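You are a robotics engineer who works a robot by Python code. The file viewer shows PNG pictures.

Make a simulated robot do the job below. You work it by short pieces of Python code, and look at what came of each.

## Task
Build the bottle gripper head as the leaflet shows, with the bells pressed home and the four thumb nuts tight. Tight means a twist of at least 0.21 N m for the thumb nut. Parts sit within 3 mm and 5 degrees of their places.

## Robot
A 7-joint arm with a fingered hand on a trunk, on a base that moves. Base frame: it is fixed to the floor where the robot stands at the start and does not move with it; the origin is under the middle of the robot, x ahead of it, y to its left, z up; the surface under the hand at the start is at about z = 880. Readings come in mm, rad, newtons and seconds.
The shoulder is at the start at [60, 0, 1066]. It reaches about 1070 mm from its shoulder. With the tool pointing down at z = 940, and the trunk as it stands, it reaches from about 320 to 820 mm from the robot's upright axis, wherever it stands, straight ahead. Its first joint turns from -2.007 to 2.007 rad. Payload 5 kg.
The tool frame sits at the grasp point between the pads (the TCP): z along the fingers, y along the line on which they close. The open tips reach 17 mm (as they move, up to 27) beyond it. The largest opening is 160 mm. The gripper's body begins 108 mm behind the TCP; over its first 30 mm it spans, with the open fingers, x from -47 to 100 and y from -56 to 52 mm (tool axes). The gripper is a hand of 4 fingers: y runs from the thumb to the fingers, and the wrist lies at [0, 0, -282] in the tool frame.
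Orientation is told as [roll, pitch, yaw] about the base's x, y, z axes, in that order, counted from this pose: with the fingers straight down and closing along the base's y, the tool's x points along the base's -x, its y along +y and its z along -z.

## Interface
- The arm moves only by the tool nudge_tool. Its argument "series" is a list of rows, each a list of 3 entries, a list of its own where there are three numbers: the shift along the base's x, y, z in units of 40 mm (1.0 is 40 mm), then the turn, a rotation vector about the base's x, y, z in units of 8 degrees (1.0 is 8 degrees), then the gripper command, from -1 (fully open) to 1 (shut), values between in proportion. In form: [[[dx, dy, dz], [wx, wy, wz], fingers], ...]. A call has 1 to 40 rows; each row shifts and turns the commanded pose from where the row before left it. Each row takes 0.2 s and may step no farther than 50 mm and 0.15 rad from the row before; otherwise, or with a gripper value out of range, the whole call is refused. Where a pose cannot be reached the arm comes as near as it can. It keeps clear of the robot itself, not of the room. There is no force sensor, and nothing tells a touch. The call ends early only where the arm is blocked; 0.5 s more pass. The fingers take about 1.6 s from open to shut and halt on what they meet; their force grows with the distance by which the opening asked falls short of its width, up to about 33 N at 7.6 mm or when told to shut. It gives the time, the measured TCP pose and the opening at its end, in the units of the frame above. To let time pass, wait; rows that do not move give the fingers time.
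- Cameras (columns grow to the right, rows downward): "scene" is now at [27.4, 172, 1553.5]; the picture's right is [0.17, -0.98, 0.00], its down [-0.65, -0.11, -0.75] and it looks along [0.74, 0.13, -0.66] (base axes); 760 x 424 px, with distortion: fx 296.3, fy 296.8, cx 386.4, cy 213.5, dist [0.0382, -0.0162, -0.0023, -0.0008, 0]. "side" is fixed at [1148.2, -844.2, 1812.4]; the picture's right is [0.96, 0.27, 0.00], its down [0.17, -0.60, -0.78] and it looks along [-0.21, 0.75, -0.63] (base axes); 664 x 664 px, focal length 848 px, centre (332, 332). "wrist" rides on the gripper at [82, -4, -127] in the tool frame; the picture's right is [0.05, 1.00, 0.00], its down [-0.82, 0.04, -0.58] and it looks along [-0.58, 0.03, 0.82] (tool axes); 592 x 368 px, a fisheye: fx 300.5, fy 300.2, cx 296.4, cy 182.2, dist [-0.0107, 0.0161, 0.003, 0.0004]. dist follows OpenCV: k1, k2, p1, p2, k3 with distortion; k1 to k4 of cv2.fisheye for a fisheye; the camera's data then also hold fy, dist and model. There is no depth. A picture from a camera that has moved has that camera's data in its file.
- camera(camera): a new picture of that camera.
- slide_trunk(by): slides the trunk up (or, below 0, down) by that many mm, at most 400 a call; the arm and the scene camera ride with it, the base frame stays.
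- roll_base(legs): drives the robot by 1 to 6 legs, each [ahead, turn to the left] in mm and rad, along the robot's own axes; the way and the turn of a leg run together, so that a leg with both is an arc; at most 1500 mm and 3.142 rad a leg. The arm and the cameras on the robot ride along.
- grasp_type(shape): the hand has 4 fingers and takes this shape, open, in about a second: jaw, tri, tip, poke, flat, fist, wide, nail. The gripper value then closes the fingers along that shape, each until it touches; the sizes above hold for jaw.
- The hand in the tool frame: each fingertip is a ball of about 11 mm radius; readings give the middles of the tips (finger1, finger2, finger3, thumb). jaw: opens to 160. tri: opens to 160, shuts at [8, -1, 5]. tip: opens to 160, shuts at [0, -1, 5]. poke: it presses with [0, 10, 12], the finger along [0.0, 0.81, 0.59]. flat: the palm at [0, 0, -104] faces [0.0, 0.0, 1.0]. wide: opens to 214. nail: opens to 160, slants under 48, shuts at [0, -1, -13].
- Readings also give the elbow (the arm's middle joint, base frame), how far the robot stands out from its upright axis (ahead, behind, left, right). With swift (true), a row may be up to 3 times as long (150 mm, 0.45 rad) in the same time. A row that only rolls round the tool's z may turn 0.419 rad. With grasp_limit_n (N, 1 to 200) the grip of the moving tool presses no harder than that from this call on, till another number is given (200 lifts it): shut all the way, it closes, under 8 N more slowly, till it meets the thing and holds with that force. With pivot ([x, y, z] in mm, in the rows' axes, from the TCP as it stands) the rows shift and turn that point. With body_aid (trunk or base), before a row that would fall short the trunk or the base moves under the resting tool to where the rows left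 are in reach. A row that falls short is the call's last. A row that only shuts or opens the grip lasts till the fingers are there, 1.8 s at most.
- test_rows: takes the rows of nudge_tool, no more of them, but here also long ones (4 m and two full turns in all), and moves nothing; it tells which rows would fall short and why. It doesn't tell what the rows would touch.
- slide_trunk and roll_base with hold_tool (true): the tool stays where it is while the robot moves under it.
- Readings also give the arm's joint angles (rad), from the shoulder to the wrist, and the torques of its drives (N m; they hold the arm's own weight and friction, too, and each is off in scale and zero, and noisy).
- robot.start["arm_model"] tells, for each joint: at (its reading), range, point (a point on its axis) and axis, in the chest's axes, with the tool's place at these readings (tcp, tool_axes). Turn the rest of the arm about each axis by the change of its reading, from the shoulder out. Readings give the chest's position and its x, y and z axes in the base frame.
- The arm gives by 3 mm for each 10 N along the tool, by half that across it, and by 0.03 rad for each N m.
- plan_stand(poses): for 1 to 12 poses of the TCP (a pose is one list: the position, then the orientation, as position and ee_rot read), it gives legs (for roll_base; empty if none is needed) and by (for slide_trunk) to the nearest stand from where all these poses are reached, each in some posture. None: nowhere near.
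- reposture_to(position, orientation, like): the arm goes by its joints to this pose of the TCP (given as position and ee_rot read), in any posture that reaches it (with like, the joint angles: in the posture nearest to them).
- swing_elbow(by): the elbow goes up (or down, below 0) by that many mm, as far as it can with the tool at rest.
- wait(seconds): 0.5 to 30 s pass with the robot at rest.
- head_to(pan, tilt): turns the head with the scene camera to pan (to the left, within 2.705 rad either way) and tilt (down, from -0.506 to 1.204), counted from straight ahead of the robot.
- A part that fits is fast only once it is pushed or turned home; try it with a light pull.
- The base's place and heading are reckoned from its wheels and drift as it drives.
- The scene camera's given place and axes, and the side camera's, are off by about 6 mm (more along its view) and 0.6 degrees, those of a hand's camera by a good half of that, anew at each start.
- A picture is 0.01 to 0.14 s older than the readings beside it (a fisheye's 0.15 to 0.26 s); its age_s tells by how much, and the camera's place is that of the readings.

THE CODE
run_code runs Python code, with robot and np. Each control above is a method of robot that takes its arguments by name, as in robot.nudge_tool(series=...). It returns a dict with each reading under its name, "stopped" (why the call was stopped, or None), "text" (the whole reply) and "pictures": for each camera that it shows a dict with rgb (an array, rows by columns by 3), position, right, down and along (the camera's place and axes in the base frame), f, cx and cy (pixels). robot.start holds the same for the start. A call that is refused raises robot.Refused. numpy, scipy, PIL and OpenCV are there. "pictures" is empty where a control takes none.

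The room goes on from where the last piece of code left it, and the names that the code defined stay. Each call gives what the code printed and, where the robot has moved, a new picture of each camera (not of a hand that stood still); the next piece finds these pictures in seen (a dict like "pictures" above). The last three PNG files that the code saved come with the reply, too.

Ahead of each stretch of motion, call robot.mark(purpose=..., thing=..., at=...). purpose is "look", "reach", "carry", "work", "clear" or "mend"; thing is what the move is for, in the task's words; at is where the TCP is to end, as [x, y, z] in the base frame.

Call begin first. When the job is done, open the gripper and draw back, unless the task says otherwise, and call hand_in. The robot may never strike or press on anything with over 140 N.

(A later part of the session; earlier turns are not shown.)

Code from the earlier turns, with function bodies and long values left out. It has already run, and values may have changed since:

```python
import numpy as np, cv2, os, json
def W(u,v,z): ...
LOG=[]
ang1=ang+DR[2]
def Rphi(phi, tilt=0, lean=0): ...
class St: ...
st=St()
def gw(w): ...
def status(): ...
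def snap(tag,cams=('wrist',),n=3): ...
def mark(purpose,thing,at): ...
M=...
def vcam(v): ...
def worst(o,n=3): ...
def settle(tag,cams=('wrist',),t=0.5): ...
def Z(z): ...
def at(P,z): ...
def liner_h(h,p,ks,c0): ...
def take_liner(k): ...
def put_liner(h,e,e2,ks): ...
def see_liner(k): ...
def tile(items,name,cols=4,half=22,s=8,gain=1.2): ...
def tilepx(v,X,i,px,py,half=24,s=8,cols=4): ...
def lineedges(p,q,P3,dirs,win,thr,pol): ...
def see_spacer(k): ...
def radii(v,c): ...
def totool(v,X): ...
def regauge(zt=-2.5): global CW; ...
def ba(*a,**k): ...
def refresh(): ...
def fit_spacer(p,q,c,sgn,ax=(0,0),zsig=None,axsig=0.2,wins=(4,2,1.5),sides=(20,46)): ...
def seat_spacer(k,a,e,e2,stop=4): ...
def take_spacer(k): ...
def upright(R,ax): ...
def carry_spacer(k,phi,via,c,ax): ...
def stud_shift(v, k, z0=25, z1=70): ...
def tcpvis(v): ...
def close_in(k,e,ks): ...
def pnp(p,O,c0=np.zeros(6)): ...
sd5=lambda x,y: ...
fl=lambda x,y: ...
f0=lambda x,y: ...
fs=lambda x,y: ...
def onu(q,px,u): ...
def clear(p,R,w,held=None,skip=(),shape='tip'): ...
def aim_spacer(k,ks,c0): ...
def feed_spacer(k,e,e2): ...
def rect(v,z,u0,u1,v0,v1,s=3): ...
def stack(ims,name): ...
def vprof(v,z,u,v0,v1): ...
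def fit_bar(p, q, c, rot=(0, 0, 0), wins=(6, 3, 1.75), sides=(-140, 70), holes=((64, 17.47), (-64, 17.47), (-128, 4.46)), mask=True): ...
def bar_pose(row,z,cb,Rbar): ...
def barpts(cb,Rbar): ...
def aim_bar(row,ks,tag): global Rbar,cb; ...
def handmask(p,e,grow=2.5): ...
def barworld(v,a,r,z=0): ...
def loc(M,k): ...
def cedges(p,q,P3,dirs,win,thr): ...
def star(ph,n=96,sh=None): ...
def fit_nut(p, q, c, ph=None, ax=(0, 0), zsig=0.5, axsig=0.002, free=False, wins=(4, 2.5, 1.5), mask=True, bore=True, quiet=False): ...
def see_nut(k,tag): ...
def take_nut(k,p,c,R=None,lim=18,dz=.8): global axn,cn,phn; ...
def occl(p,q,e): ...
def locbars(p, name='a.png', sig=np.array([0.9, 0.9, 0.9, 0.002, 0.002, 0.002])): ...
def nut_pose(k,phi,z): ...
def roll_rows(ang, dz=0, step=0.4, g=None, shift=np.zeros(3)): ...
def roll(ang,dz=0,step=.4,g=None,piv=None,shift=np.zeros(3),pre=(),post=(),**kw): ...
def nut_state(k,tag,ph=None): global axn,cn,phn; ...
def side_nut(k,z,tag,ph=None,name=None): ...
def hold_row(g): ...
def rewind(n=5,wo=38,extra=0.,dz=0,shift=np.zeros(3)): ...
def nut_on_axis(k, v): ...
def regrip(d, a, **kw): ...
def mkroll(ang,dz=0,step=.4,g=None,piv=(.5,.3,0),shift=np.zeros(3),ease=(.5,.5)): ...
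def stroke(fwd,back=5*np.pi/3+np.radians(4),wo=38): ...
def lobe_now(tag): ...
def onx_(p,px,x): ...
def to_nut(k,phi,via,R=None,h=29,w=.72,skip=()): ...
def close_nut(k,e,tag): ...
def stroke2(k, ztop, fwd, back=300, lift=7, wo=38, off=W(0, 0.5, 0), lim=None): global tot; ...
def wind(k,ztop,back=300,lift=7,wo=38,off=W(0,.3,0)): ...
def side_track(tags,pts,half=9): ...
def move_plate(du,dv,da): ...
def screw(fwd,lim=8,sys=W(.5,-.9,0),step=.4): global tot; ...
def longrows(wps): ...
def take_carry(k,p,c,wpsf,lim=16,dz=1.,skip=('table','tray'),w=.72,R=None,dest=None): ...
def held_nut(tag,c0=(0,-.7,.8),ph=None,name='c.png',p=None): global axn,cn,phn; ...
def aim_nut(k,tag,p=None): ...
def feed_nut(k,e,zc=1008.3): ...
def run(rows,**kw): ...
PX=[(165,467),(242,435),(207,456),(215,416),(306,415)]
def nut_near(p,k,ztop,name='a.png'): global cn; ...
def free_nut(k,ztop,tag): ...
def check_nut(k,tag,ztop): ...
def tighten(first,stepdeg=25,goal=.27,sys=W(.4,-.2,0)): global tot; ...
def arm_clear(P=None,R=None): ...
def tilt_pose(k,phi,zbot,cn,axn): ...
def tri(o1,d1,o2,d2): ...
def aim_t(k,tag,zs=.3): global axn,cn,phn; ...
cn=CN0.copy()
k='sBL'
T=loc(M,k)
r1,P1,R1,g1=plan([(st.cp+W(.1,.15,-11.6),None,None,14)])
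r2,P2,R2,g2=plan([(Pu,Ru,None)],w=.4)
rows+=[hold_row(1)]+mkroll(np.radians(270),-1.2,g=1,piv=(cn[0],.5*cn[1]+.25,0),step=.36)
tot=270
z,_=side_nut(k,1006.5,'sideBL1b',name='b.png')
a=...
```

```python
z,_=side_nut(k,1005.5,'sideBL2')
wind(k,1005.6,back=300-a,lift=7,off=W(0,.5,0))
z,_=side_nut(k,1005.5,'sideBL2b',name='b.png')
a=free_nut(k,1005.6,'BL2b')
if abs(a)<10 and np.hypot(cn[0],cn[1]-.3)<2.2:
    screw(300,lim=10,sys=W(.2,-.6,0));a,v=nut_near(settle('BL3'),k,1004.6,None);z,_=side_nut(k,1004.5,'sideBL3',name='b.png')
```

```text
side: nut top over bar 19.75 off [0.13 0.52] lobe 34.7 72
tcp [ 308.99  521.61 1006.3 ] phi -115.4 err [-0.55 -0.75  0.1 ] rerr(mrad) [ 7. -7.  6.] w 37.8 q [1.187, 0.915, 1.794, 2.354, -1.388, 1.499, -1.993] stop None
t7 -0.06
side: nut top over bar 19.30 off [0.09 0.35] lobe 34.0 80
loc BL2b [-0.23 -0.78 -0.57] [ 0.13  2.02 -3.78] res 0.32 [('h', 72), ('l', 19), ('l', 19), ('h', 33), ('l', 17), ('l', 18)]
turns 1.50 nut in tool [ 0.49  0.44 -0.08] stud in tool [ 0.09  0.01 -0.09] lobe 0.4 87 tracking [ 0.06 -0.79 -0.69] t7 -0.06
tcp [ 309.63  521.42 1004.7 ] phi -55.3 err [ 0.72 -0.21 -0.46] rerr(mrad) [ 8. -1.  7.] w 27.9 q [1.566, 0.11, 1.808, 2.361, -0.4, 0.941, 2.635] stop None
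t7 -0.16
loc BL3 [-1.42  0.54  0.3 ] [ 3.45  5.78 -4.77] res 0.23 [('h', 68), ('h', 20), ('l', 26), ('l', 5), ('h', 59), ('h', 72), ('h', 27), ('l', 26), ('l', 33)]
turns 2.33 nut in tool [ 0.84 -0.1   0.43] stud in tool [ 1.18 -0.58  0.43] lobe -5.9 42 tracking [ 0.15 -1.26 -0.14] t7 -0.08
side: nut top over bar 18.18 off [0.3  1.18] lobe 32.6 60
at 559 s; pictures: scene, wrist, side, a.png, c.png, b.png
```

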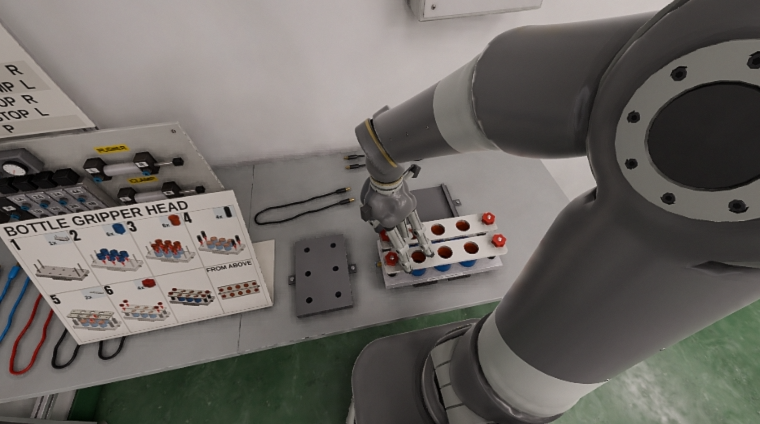

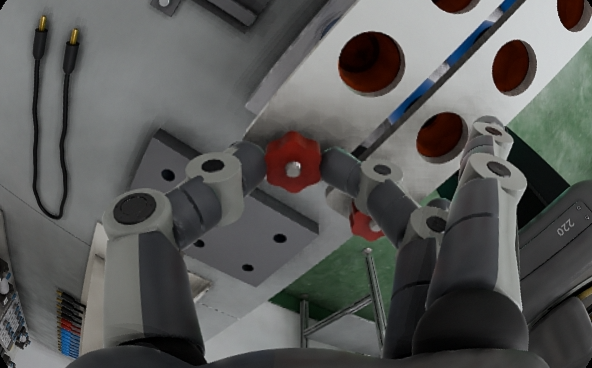

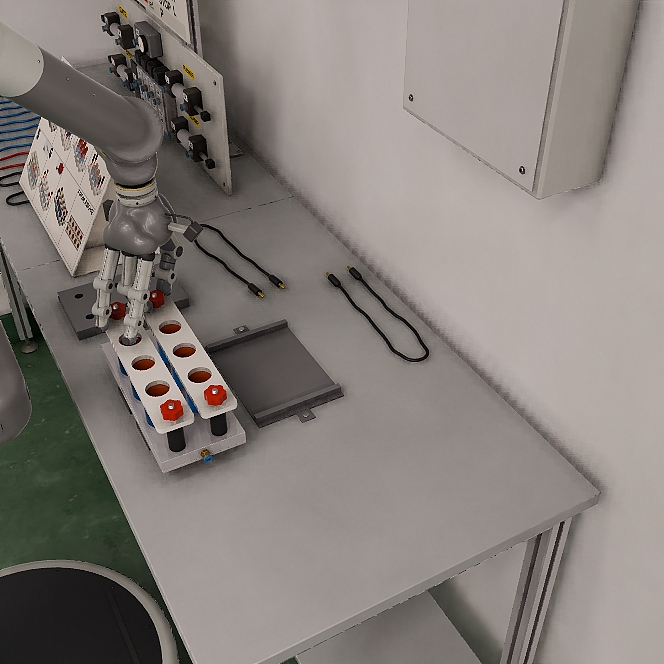

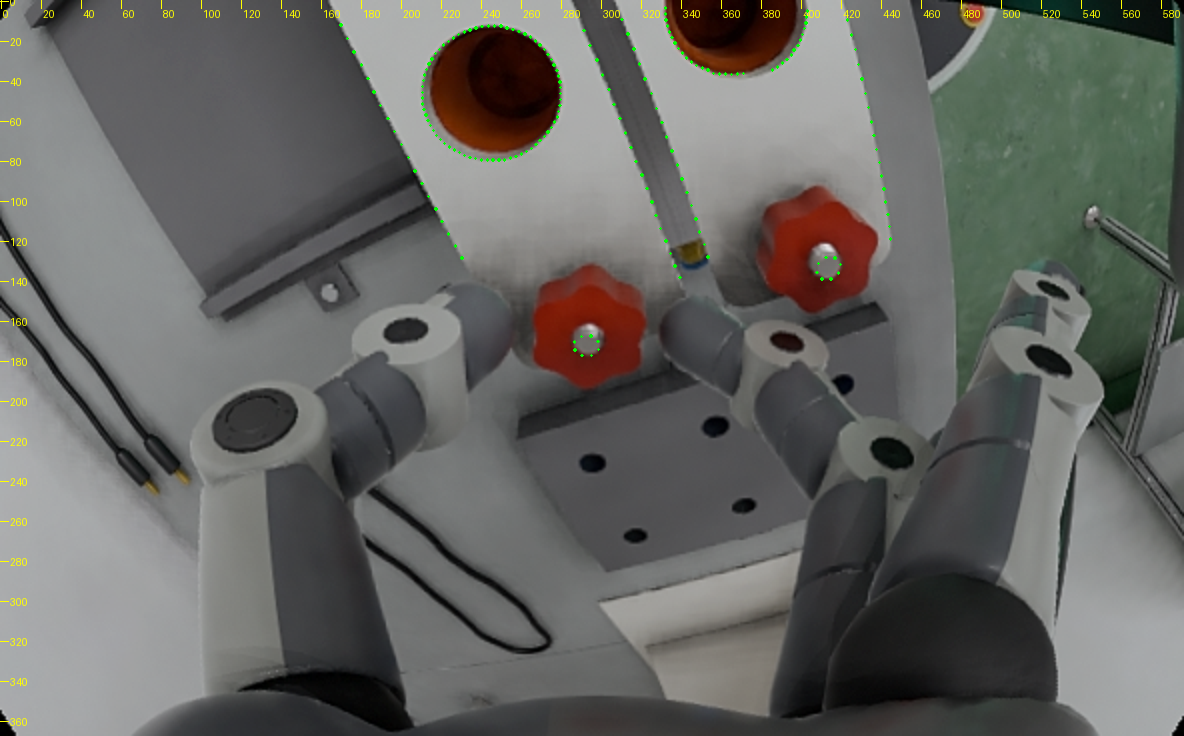

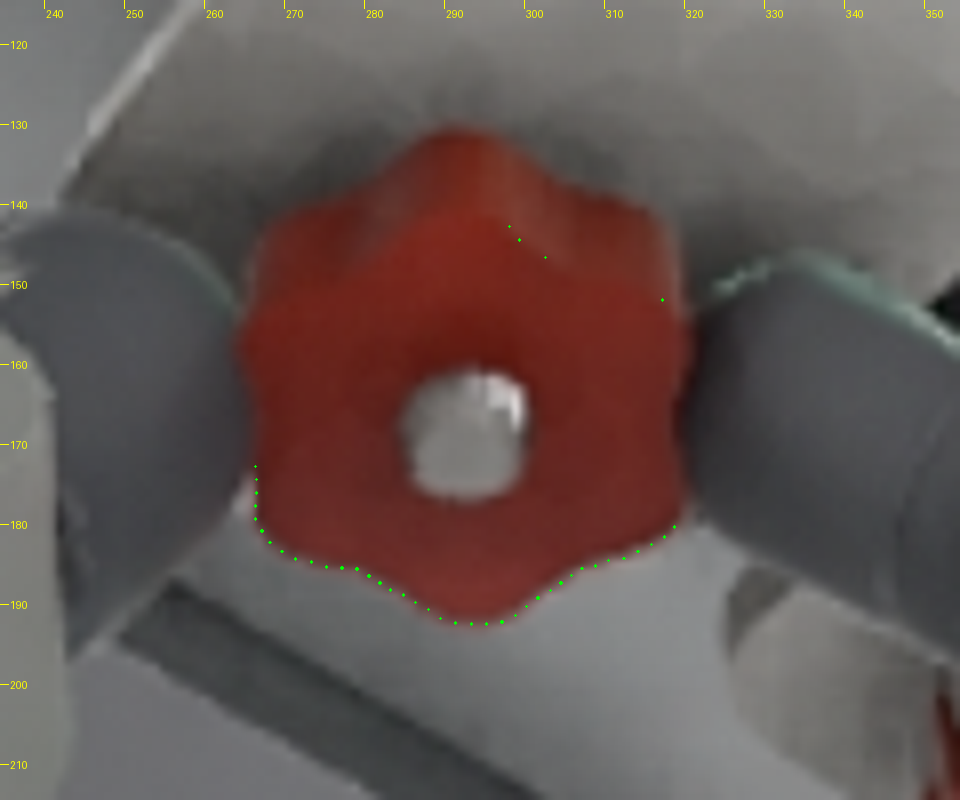

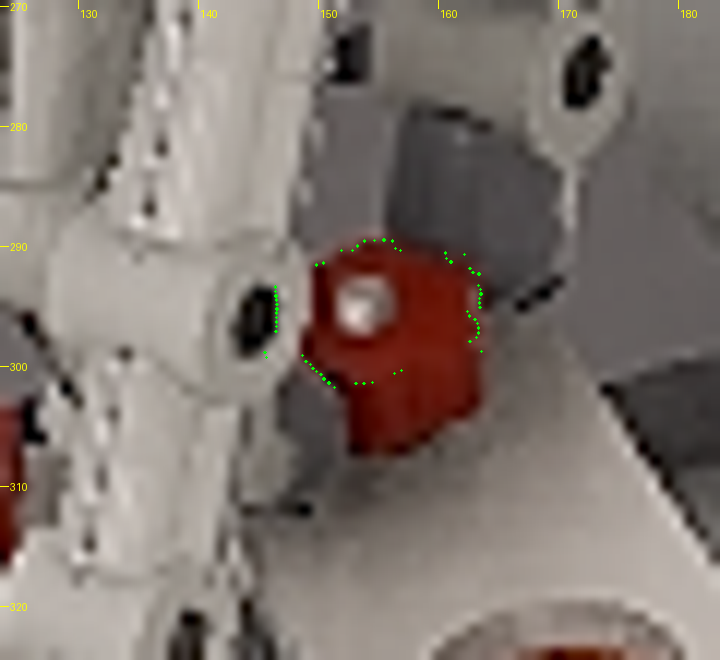

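```python
print(st.r['fingertips'],[ (x['tag'],x['tips'].round(0).tolist()) for x in LOG[-8:] if x['cam']=='wrist'])
for ph in(250,235,190,130,90,-55):
    print(ph,worst(clear(at(T,1005),Rphi(ph),38,None,('sBL',)),3),worst(clear(at(T,1004),Rphi(ph),27,None,('sBL',)),3))
def nut_h(x,kk,z0):
    x['held']=(21,-5,14);vv=locbars(x,None);q=vcam(vv);Tt=at(loc(M,kk),z0)
    c,ax,ph,E=fit_nut(x,q,Tt,None,zsig=.01,mask=False,bore=False,wins=(2.5,2,1.5),quiet=True)
    d=c-q['position'];vd=d[:2]/np.linalg.norm(d[:2]);t=((Tt-q['position'])[:2]@vd)/(d[:2]@vd);X=q['position']+d*t
    return round(X[2]-M['pz']-59.9,2),round(np.degrees(ph-ang1)%60,1),len(E)
for x in LOG[-16:]:
    if x['cam']=='wrist' and x['tag'] in('BL0','BL1b','BL2b'): print(x['tag'],'BL',nut_h(x,'sBL',1006),'FL',nut_h(x,'sFL',1003.8))
```

```text
[[30.8, 105.8, 0.6], [0.2, 22.7, 6.1], [-30.5, 95.3, 4.8], [0.0, -26.0, 3.6]] [('BL1b', [[29.0, 125.0, -16.0], [0.0, 29.0, 6.0], [-30.0, 125.0, -14.0], [0.0, -32.0, 4.0]]), ('BL2', [[30.0, 100.0, 2.0], [-0.0, 23.0, 6.0], [-30.0, 96.0, 4.0], [-0.0, -26.0, 4.0]]), ('BL2b', [[30.0, 122.0, -12.0], [-0.0, 30.0, 7.0], [-30.0, 118.0, -10.0], [-0.0, -32.0, 4.0]]), ('BL3', [[31.0, 106.0, 1.0], [0.0, 23.0, 6.0], [-30.0, 95.0, 5.0], [0.0, -26.0, 4.0]])]
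250 [('barB', 2.3), ('nutFL', 3.7), ('barF', 5.2)] [('barB', 1.3), ('barF', 4.2), ('nutFL', 6.5)]
235 [('barB', 2.3), ('barF', 7.2), ('nutFL', 11.7)] [('barB', 1.3), ('barF', 6.4), ('spsBL', 12.0)]
190 [('barB', 3.8), ('bellB1', 14.0), ('spsBL', 16.2)] [('barB', 2.1), ('spsBL', 12.3), ('bellB1', 15.7)]
130 [('barB', 2.3), ('barF', 9.9), ('nutFL', 16.7)] [('barB', 1.3), ('barF', 12.5), ('spsBL', 13.3)]
90 [('nutFL', 2.4), ('barB', 3.0), ('barF', 5.6)] [('barB', 1.3), ('nutFL', 5.8), ('barF', 8.0)]
-55 [('barB', 2.3), ('barF', 4.0), ('bellF1', 12.0)] [('barB', 1.3), ('barF', 3.0), ('bellF1', 11.0)]
loc BL0 [1.54 0.32 1.03] [0.3  2.15 1.16] res 0.32 [('h', 71), ('l', 20), ('l', 24), ('h', 28), ('l', 13), ('l', 20)]
loc BL0 [1.54 0.32 1.03] [0.3  2.15 1.16] res 0.32 [('h', 71), ('l', 20), ('l', 24), ('h', 28), ('l', 13), ('l', 20)]
BL0 BL (np.float64(21.33), np.float64(24.3), 96) FL (np.float64(18.04), np.float64(36.0), 93)
loc BL1b [ 0.12  1.36 -0.7 ] [ 3.01 -0.11 -4.37] res 0.23 [('h', 71), ('h', 71), ('h', 36), ('l', 29), ('l', 42), ('h', 22), ('l', 5), ('l', 27)]
loc BL1b [ 0.12  1.36 -0.7 ] [ 3.01 -0.11 -4.37] res 0.23 [('h', 71), ('h', 71), ('h', 36), ('l', 29), ('l', 42), ('h', 22), ('l', 5), ('l', 27)]
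BL1b BL (np.float64(19.85), np.float64(59.8), 94) FL (np.float64(17.5), np.float64(36.0), 96)
loc BL2b [-0.23 -0.78 -0.57] [ 0.13  2.02 -3.78] res 0.32 [('h', 72), ('l', 19), ('l', 19), ('h', 33), ('l', 17), ('l', 18)]
loc BL2b [-0.23 -0.78 -0.57] [ 0.13  2.02 -3.78] res 0.32 [('h', 72), ('l', 19), ('l', 19), ('h', 33), ('l', 17), ('l', 18)]
BL2b BL (np.float64(19.14), np.float64(34.6), 86) FL (np.float64(17.23), np.float64(36.4), 75)
at 559 s; pictures: none, as the robot has not moved
```

```python
wind(k,1004.5,back=240-a,lift=7,off=W(0,.4,0))
z,_=side_nut(k,1004.4,'sideBL3b',name='b.png')
a=free_nut(k,1004.3,'BL3b');x=[x for x in LOG if x['tag']=='BL3b'][-1];print('BL',nut_h(x,'sBL',1004.3),'FL',nut_h(x,'sFL',1003.8),st.r['fingertips'])
```

```text
tcp [ 309.35  521.27 1004.7 ] phi -169.1 err [-0.52 -0.96 -0.4 ] rerr(mrad) [-3. -6. 13.] w 37.1 q [1.201, 0.864, 1.775, 2.353, -1.333, 1.447, -1.072] stop None
t7 -0.02
side: nut top over bar 18.82 off [0.14 0.56] lobe 44.3 57
loc BL3b [-0.71  0.87 -0.3 ] [ 6.59  4.21 -4.01] res 0.24 [('h', 66), ('h', 71), ('h', 59), ('l', 52), ('l', 38), ('h', 44), ('h', 38), ('h', 30), ('l', 48)]
turns 2.33 nut in tool [-0.03  0.88  0.73] stud in tool [-0.33  0.66  0.72] lobe 0.7 85 tracking [ 0.52 -0.9  -0.08] t7 0.03
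loc BL3b [-0.71  0.87 -0.3 ] [ 6.59  4.21 -4.01] res 0.24 [('h', 66), ('h', 71), ('h', 59), ('l', 52), ('l', 38), ('h', 44), ('h', 38), ('h', 30), ('l', 48)]
loc BL3b [-0.71  0.87 -0.3 ] [ 6.59  4.21 -4.01] res 0.24 [('h', 66), ('h', 71), ('h', 59), ('l', 52), ('l', 38), ('h', 44), ('h', 38), ('h', 30), ('l', 48)]
BL (np.float64(17.89), np.float64(40.4), 84) FL (np.float64(16.38), np.float64(36.1), 96) [[30.1, 123.8, -14.1], [0.0, 29.6, 7.4], [-30.3, 123.7, -14.7], [-0.3, -31.0, 4.3]]
at 563 s; pictures: scene, wrist, side, b.png, a.png, c.png
```

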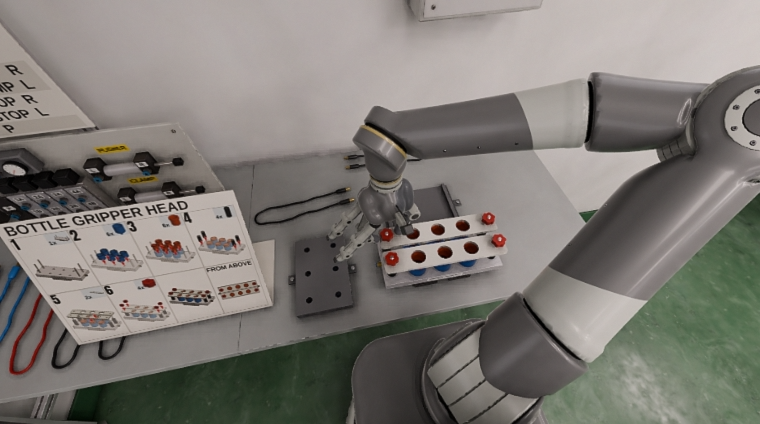

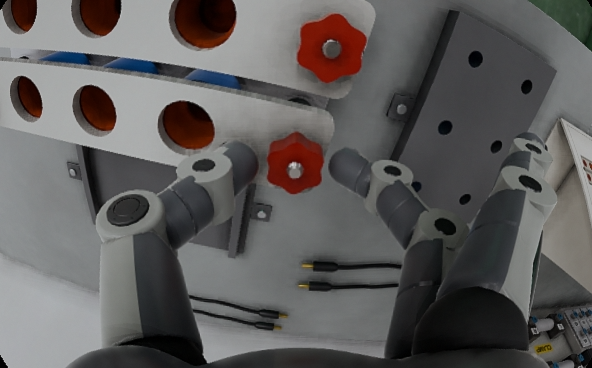

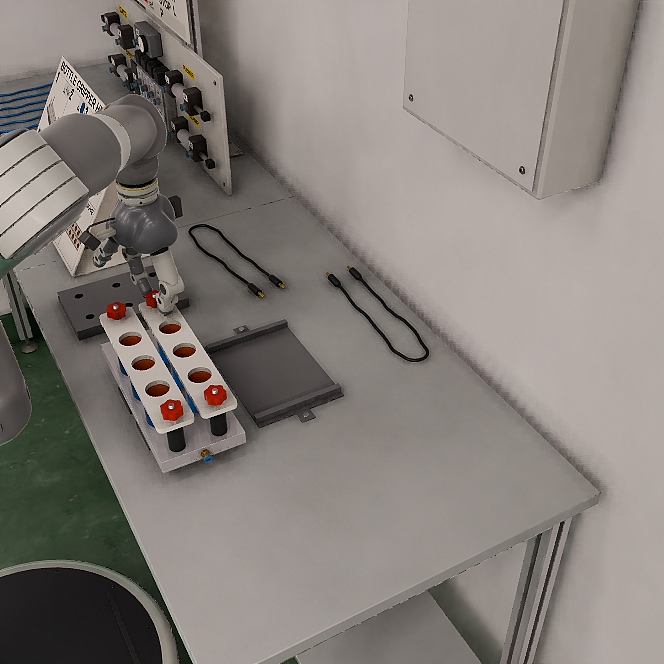

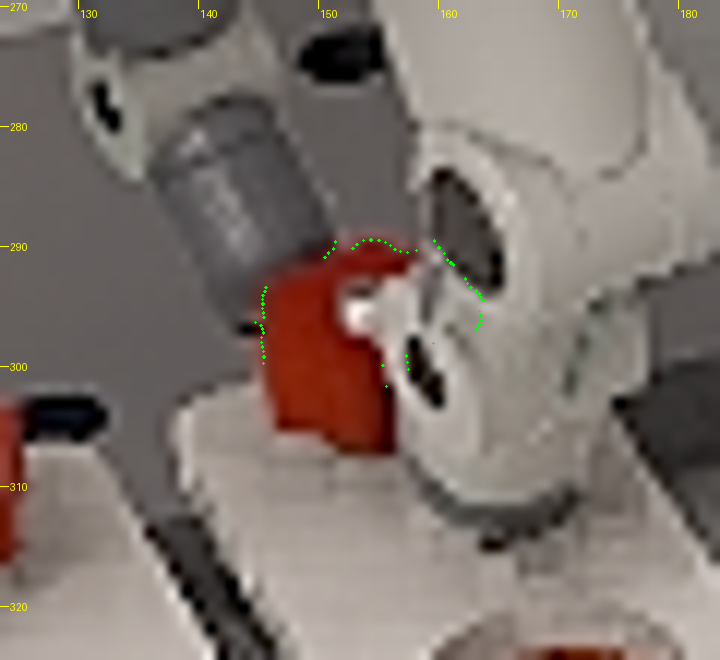

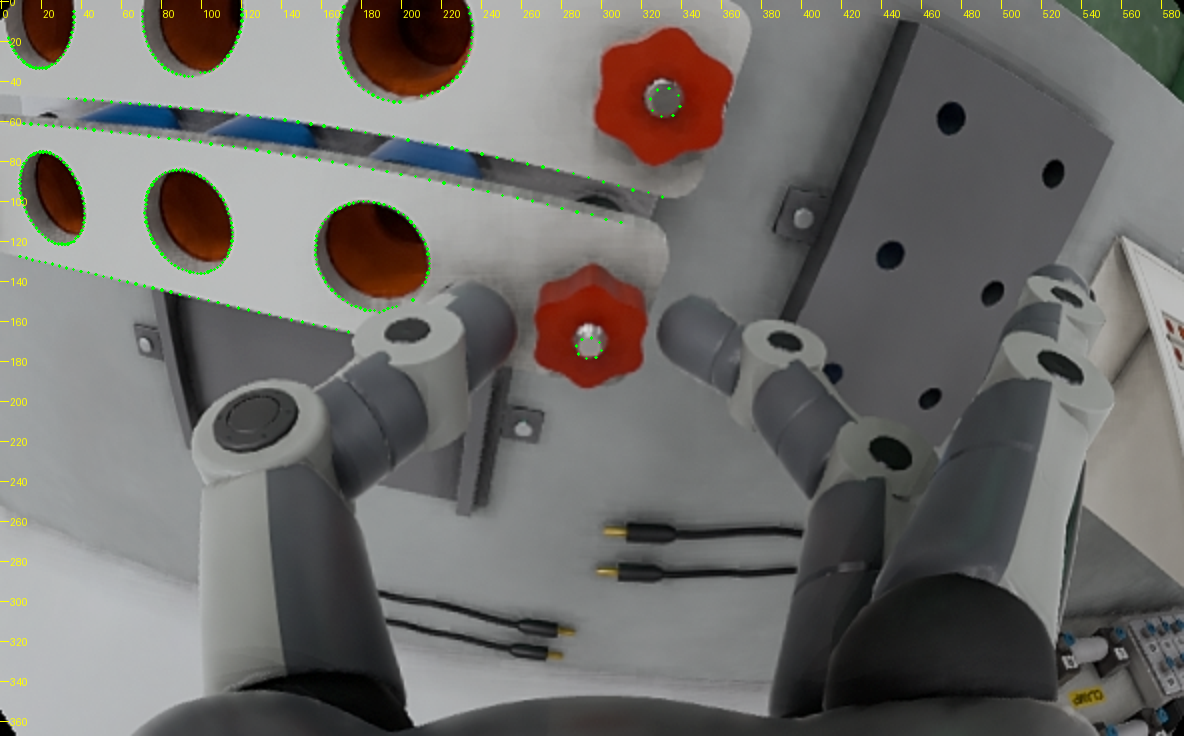

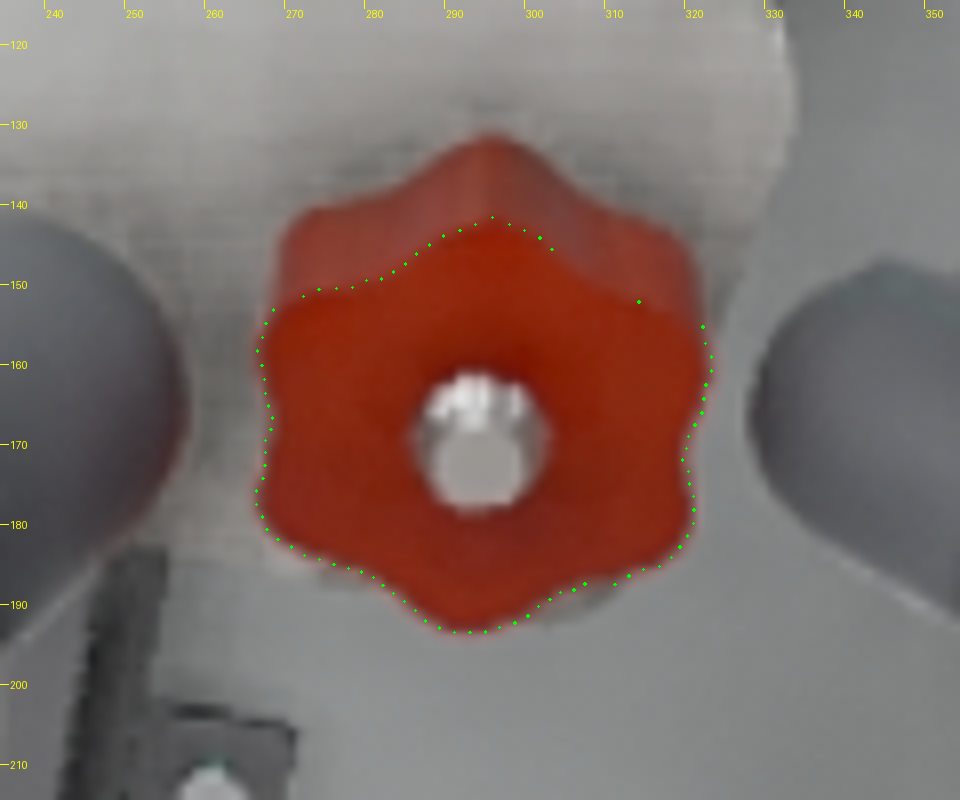

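```python
snap('sidePreTightBL',('side',),n=8)
tighten(80,stepdeg=30,goal=.27,sys=W(.3,-.7,0))
a,v=nut_near(snap('BL4'),k,1003.6);z,_=side_nut(k,1003.6,'sideBL4',name='b.png');print(st.r['fingertips'])
```

```text
tcp [ 310.06  521.29 1003.1 ] phi 110.5 err [ 0.45 -0.06 -1.72] rerr(mrad) [4. 4. 7.] w 25.0 q [1.248, 0.723, 1.749, 2.36, -1.176, 1.297, 0.281] stop None
t7 -0.16
turns 2.56 t7 -0.16 off 0.5
tcp [ 309.99  521.22 1003.  ] phi 80.6 err [ 0.74 -0.11 -1.72] rerr(mrad) [3. 0. 7.] w 25.0 q [1.264, 0.639, 1.731, 2.358, -1.089, 1.229, 0.766] stop None
t7 -0.09
turns 2.64 t7 -0.09 off 0.7
tcp [ 309.56  521.35 1002.9 ] phi 50.3 err [ 0.63 -0.15 -1.71] rerr(mrad) [3. 0. 3.] w 25.2 q [1.292, 0.543, 1.717, 2.36, -0.977, 1.15, 1.234] stop None
t7 -0.02
turns 2.72 t7 -0.02 off 0.6
tcp [ 309.42  521.2  1003.4 ] phi 20.5 err [ 0.68 -0.59 -1.11] rerr(mrad) [ 5. -2.  7.] w 25.0 q [1.332, 0.435, 1.714, 2.36, -0.848, 1.082, 1.674] stop None
t7 -0.01
turns 2.81 t7 -0.01 off 0.9
tcp [ 308.03  520.6  1002.7 ] phi -9.7 err [-0.7  -1.55 -1.71] rerr(mrad) [ 0. -3.  3.] w 25.2 q [1.361, 0.311, 1.689, 2.356, -0.684, 1.012, 2.077] stop None
t7 0.13
turns 2.89 t7 0.13 off 1.7
tcp [ 308.3   520.89 1002.7 ] phi -25.4 err [-0.49 -1.44 -1.71] rerr(mrad) [ 1. -0.  8.] w 25.2 q [1.396, 0.241, 1.691, 2.358, -0.583, 0.979, 2.269] stop None
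t7 -0.02
turns 2.93 t7 -0.02 off 1.5
tcp [ 308.02  520.88 1003.1 ] phi -55.2 err [-1.01 -1.71 -1.2 ] rerr(mrad) [ 2. -1. 12.] w 24.6 q [1.508, 0.129, 1.761, 2.358, -0.431, 0.951, 2.662] stop None
t7 0.09
turns 3.02 t7 0.09 off 2.0
loc BL4 [-1.79 -0.48 -1.56] [ 0.43  1.65 -3.88] res 0.56 [('h', 68), ('h', 8), ('l', 14), ('l', 5), ('h', 22), ('h', 19), ('h', 7), ('l', 6), ('l', 16)]
turns 3.02 nut in tool [0.94 0.86 0.87] stud in tool [-0.16  2.25  0.87] lobe -9.6 37 tracking [-0.51  0.86  0.17] t7 0.09
side: nut top over bar 17.81 off [0.16 0.64] lobe 47.1 70
[[30.7, 99.1, 2.9], [-0.3, 23.0, 5.6], [-30.3, 98.3, 3.3], [-0.1, -24.1, 2.9]]
at 574 s; pictures: scene, wrist, side, a.png, c.png, b.png
```

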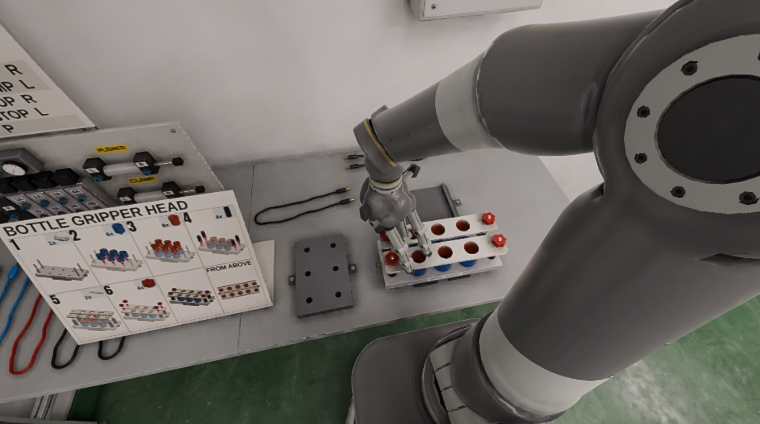

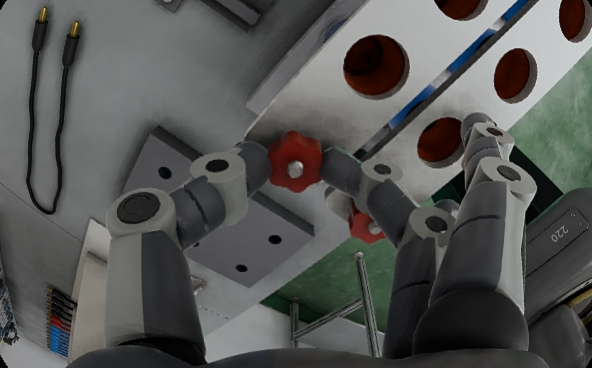

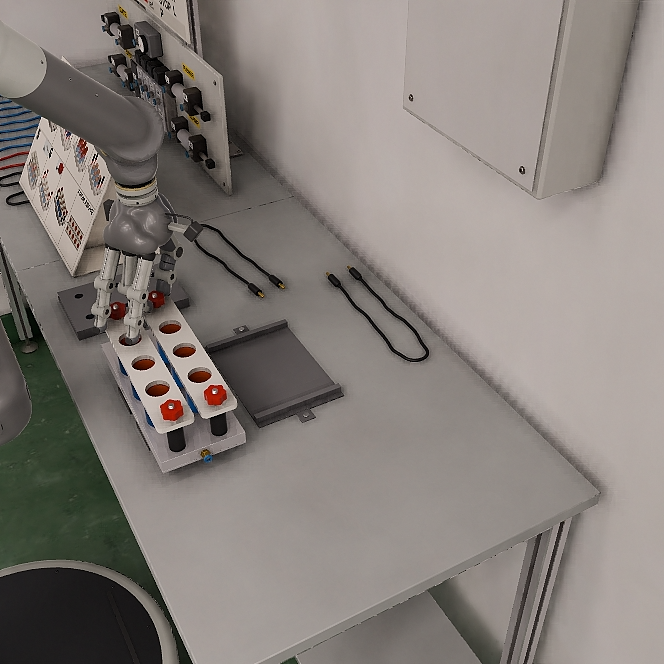

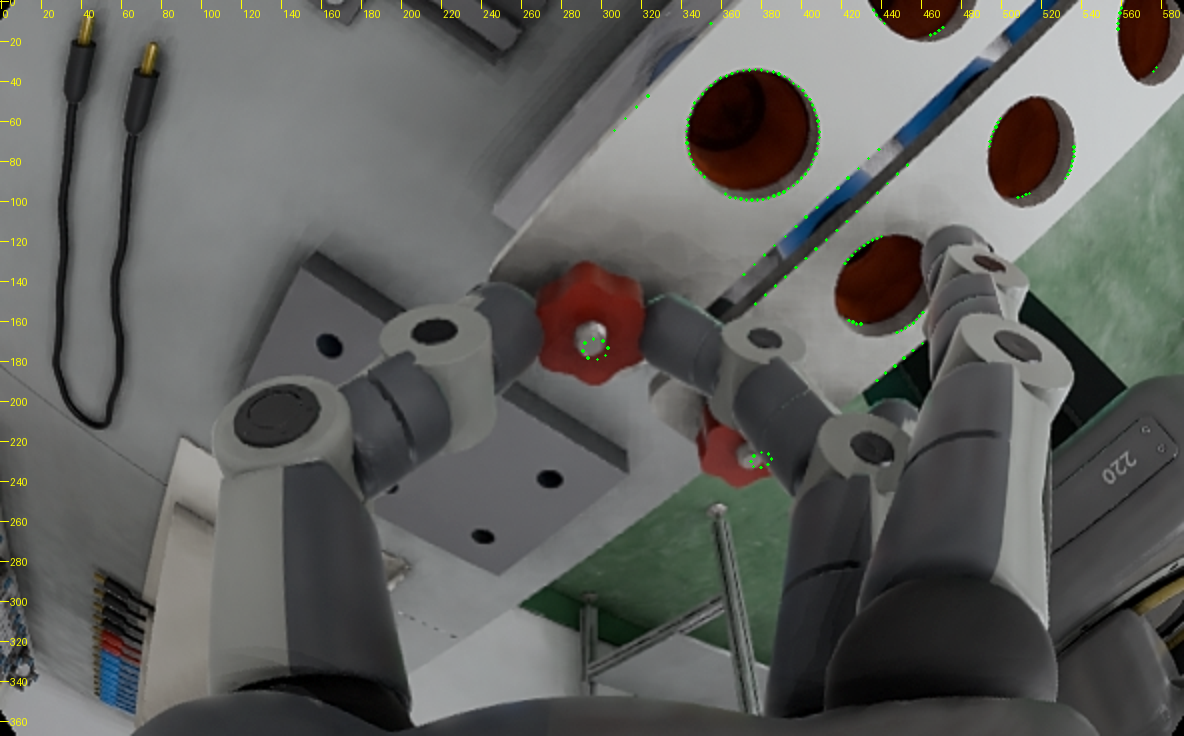

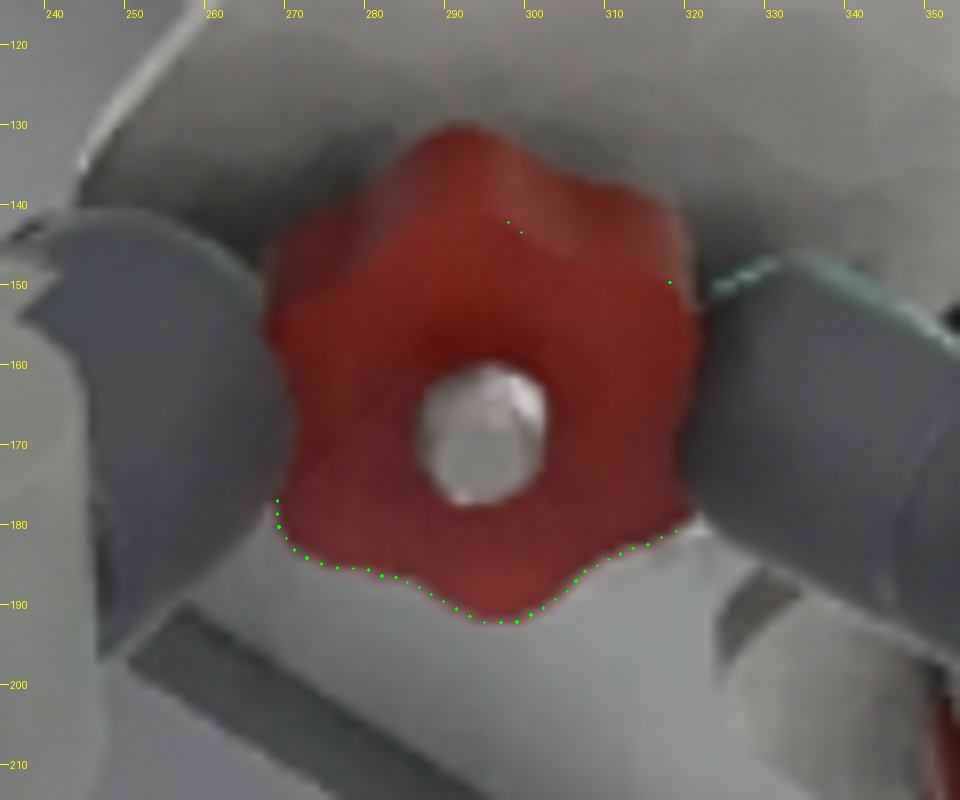

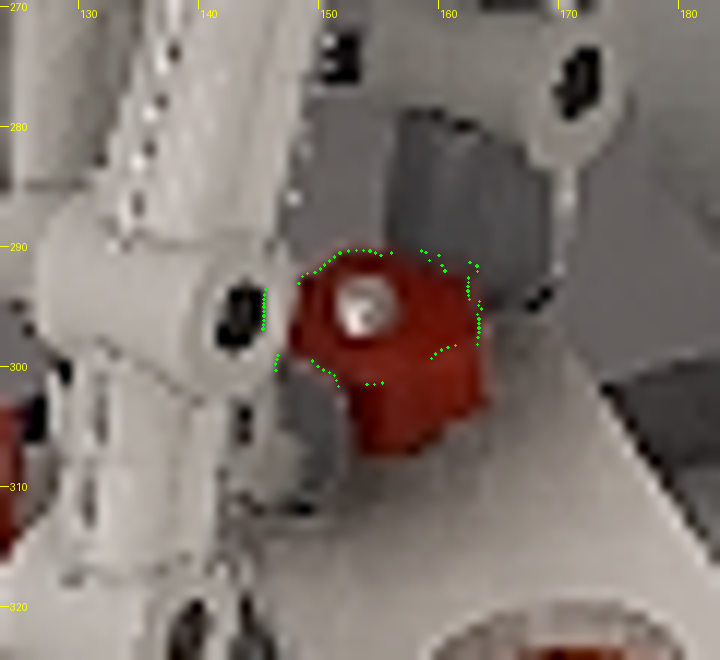

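```python
cl=worst(clear(at(T,1004.8),Rphi(74.5),38,None,('sBL',)),3);print(cl)
a=free_nut(k,1003.6,'BL4s')
assert dict(cl).get('nutFL',9)>4
wind(k,1004.3,back=120-a,lift=3,off=W(-.1,.7,0))
z,_=side_nut(k,1003.6,'sideBL4b',name='b.png')
a=free_nut(k,1003.6,'BL4b');side_track(['sidePreTightBL','sideBL4b'],PX)
```

```text
[('barB', 2.5), ('nutFL', 4.6), ('barF', 6.0)]
loc BL4s [-0.68  1.37 -0.66] [ 3.66  6.25 -3.66] res 0.23 [('h', 70), ('h', 20), ('l', 27), ('l', 5), ('h', 50), ('h', 72), ('h', 28), ('l', 28), ('l', 33)]
turns 3.02 nut in tool [0.87 0.79 0.87] stud in tool [1.23 0.25 0.87] lobe -9.7 34 tracking [-0.51 -1.57  0.16] t7 0.07
tcp [ 308.9   522.11 1007.2 ] phi 74.3 err [-0.87  0.19  2.3 ] rerr(mrad) [2. 6. 8.] w 38.1 q [1.278, 0.637, 1.74, 2.354, -1.077, 1.229, 0.859] stop None
t7 0.05
side: nut top over bar 17.40 off [0.17 0.67] lobe 41.9 72
loc BL4b [-2.03 -0.64  1.77] [-2.47  1.25 -6.21] res 0.29 [('h', 64), ('h', 49), ('h', 39), ('l', 34), ('l', 41), ('h', 59), ('h', 46), ('h', 38), ('l', 45), ('l', 56)]
turns 3.02 nut in tool [ 0.33 -0.08  2.06] stud in tool [0.43 0.42 2.04] lobe -0.2 95 tracking [ 0.22 -0.91  0.74] t7 0.04
sideBL4b [-0.08 -0.03] [0.01 0.04] [-0.04  0.04] [-0.03 -0.01] [-0.04 -0.02]
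at 578 s; pictures: scene, wrist, side, b.png, a.png, c.png
```

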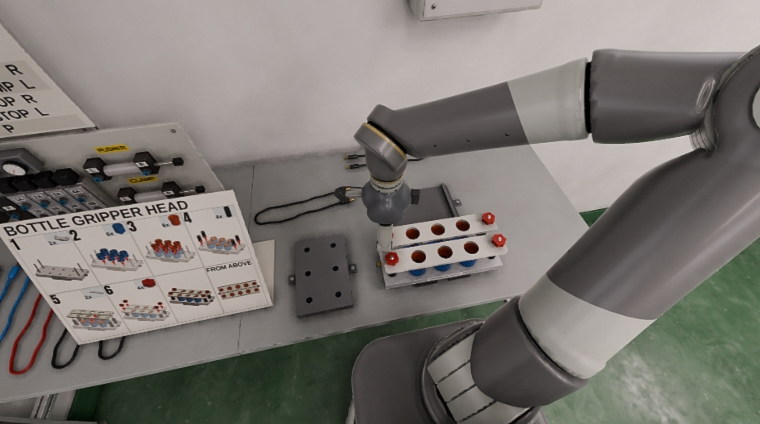

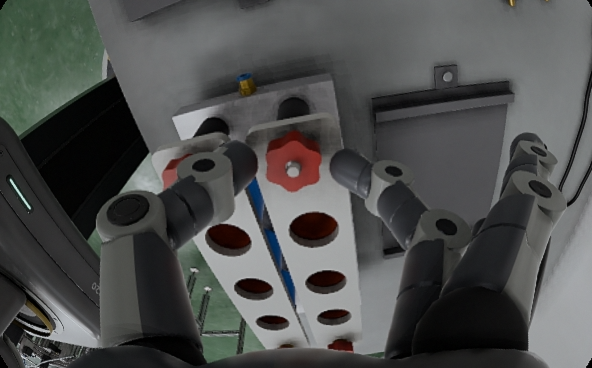

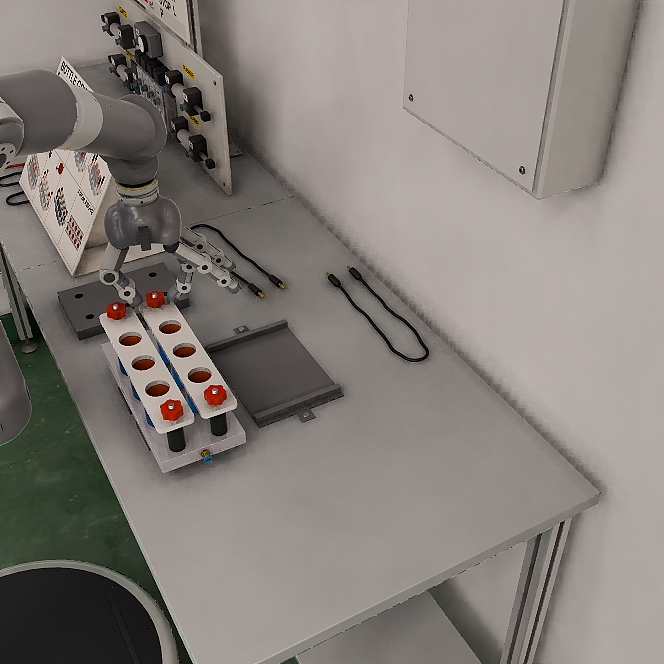

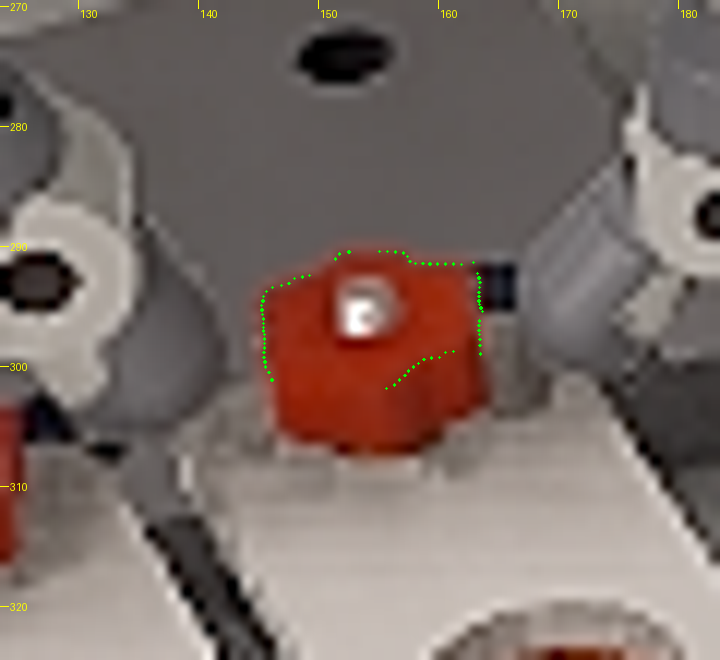

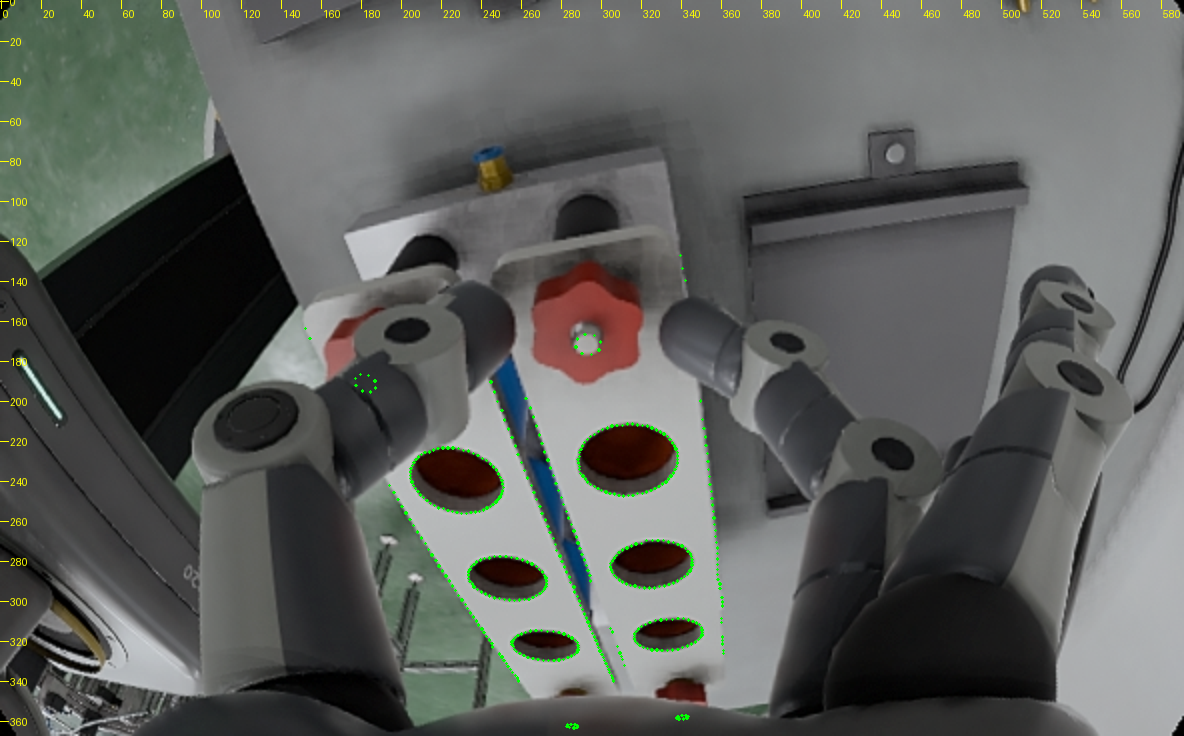

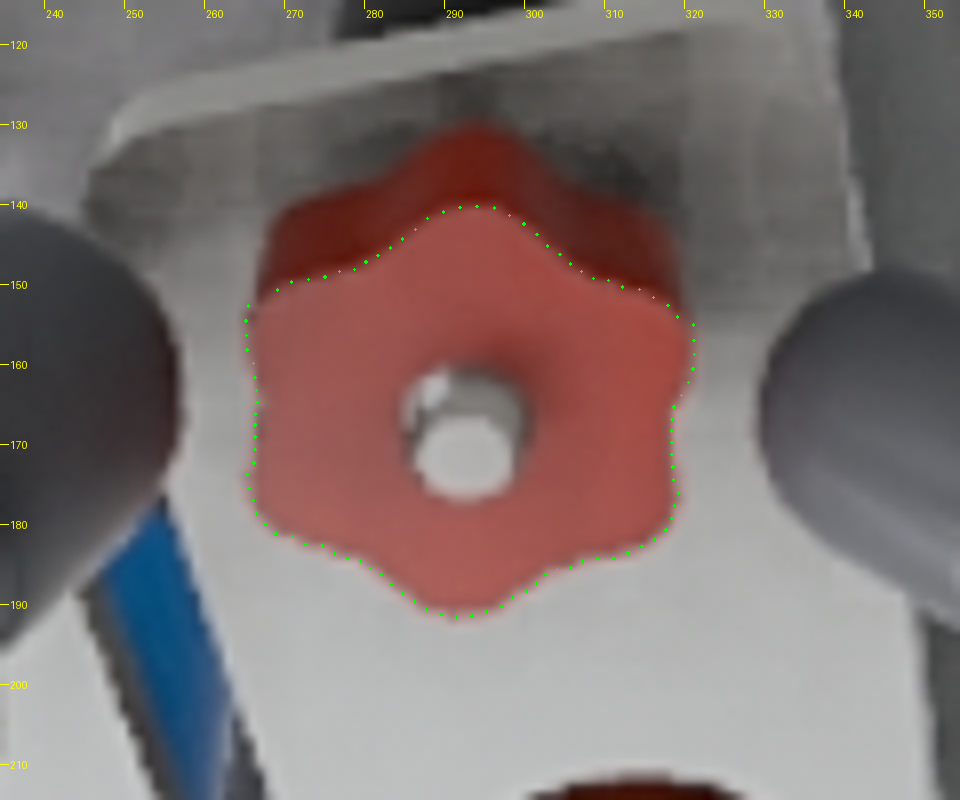

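```python
def t7avg(n=12):
    o=[robot.camera(camera='wrist').get('joint torques') for i in range(n)]
    return None if o[0] is None else (np.mean([x[6] for x in o]).round(3),np.std([x[6] for x in o]).round(3))
print('open',t7avg())
d=Z(-1.2)+st.cR@np.array([0,-.3,0]);rows=[[(d/40).tolist(),[0,0,0],st.g],hold_row(1)];st.cp=st.cp+d;st.g=1
rows+=mkroll(np.radians(32),0,step=.2,piv=(cn[0],.3,0));r=run(rows,grasp_limit_n=33);tot+=32-10
for i in range(7):
    t=r['joint torques'][6];e=np.hypot(*(st.p-st.cp)[:2]);print('turns %.2f'%(tot/360),'t7',t,t7avg(),'off %.1f'%e)
    if t>.27 or r['joint angles'][6]>2.6 or e>3.5: break
    dd=22 if t<.12 else 15
    r=run(mkroll(np.radians(dd),0,step=.2,piv=(cn[0],.3,0)));tot+=dd
a,v=nut_near(settle('BL5'),k,1003.4);print(t7avg());z,_=side_nut(k,1003.4,'sideBL5',name='b.png');print(st.r['fingertips'])
```

```text
open None
tcp [ 309.23  520.56 1003.  ] phi 42.4 err [-0.22 -1.01 -0.7 ] rerr(mrad) [2. 1. 9.] w 26.5 q [1.299, 0.534, 1.716, 2.361, -0.965, 1.14, 1.361] stop None
t7 0.08
turns 3.08 t7 0.08 None off 1.0
tcp [ 309.08  520.7  1003.1 ] phi 20.6 err [-0.2 -0.9 -0.6] rerr(mrad) [-1. -0. 13.] w 26.6 q [1.319, 0.454, 1.703, 2.358, -0.867, 1.093, 1.681] stop None
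t7 0.31
turns 3.14 t7 0.31 None off 0.9
loc BL5 [0.58 0.61 0.65] [-0.13  2.25 -1.21] res 0.26 [('h', 12), ('l', 7), ('l', 10), ('h', 58), ('h', 10), ('l', 26), ('l', 15)]
turns 3.14 nut in tool [0.17 0.13 0.32] stud in tool [ 0.78 -0.13  0.32] lobe -13.4 63 tracking [ 0.79 -0.75  0.02] t7 0.11
None
side: nut top over bar 15.00 off [-0.34 -1.35] lobe 41.9 53
[[29.4, 94.8, 3.7], [-0.5, 22.3, 6.0], [-29.5, 95.1, 4.4], [-0.2, -24.5, 2.5]]
at 582 s; pictures: scene, wrist, side, a.png, c.png, b.png
```

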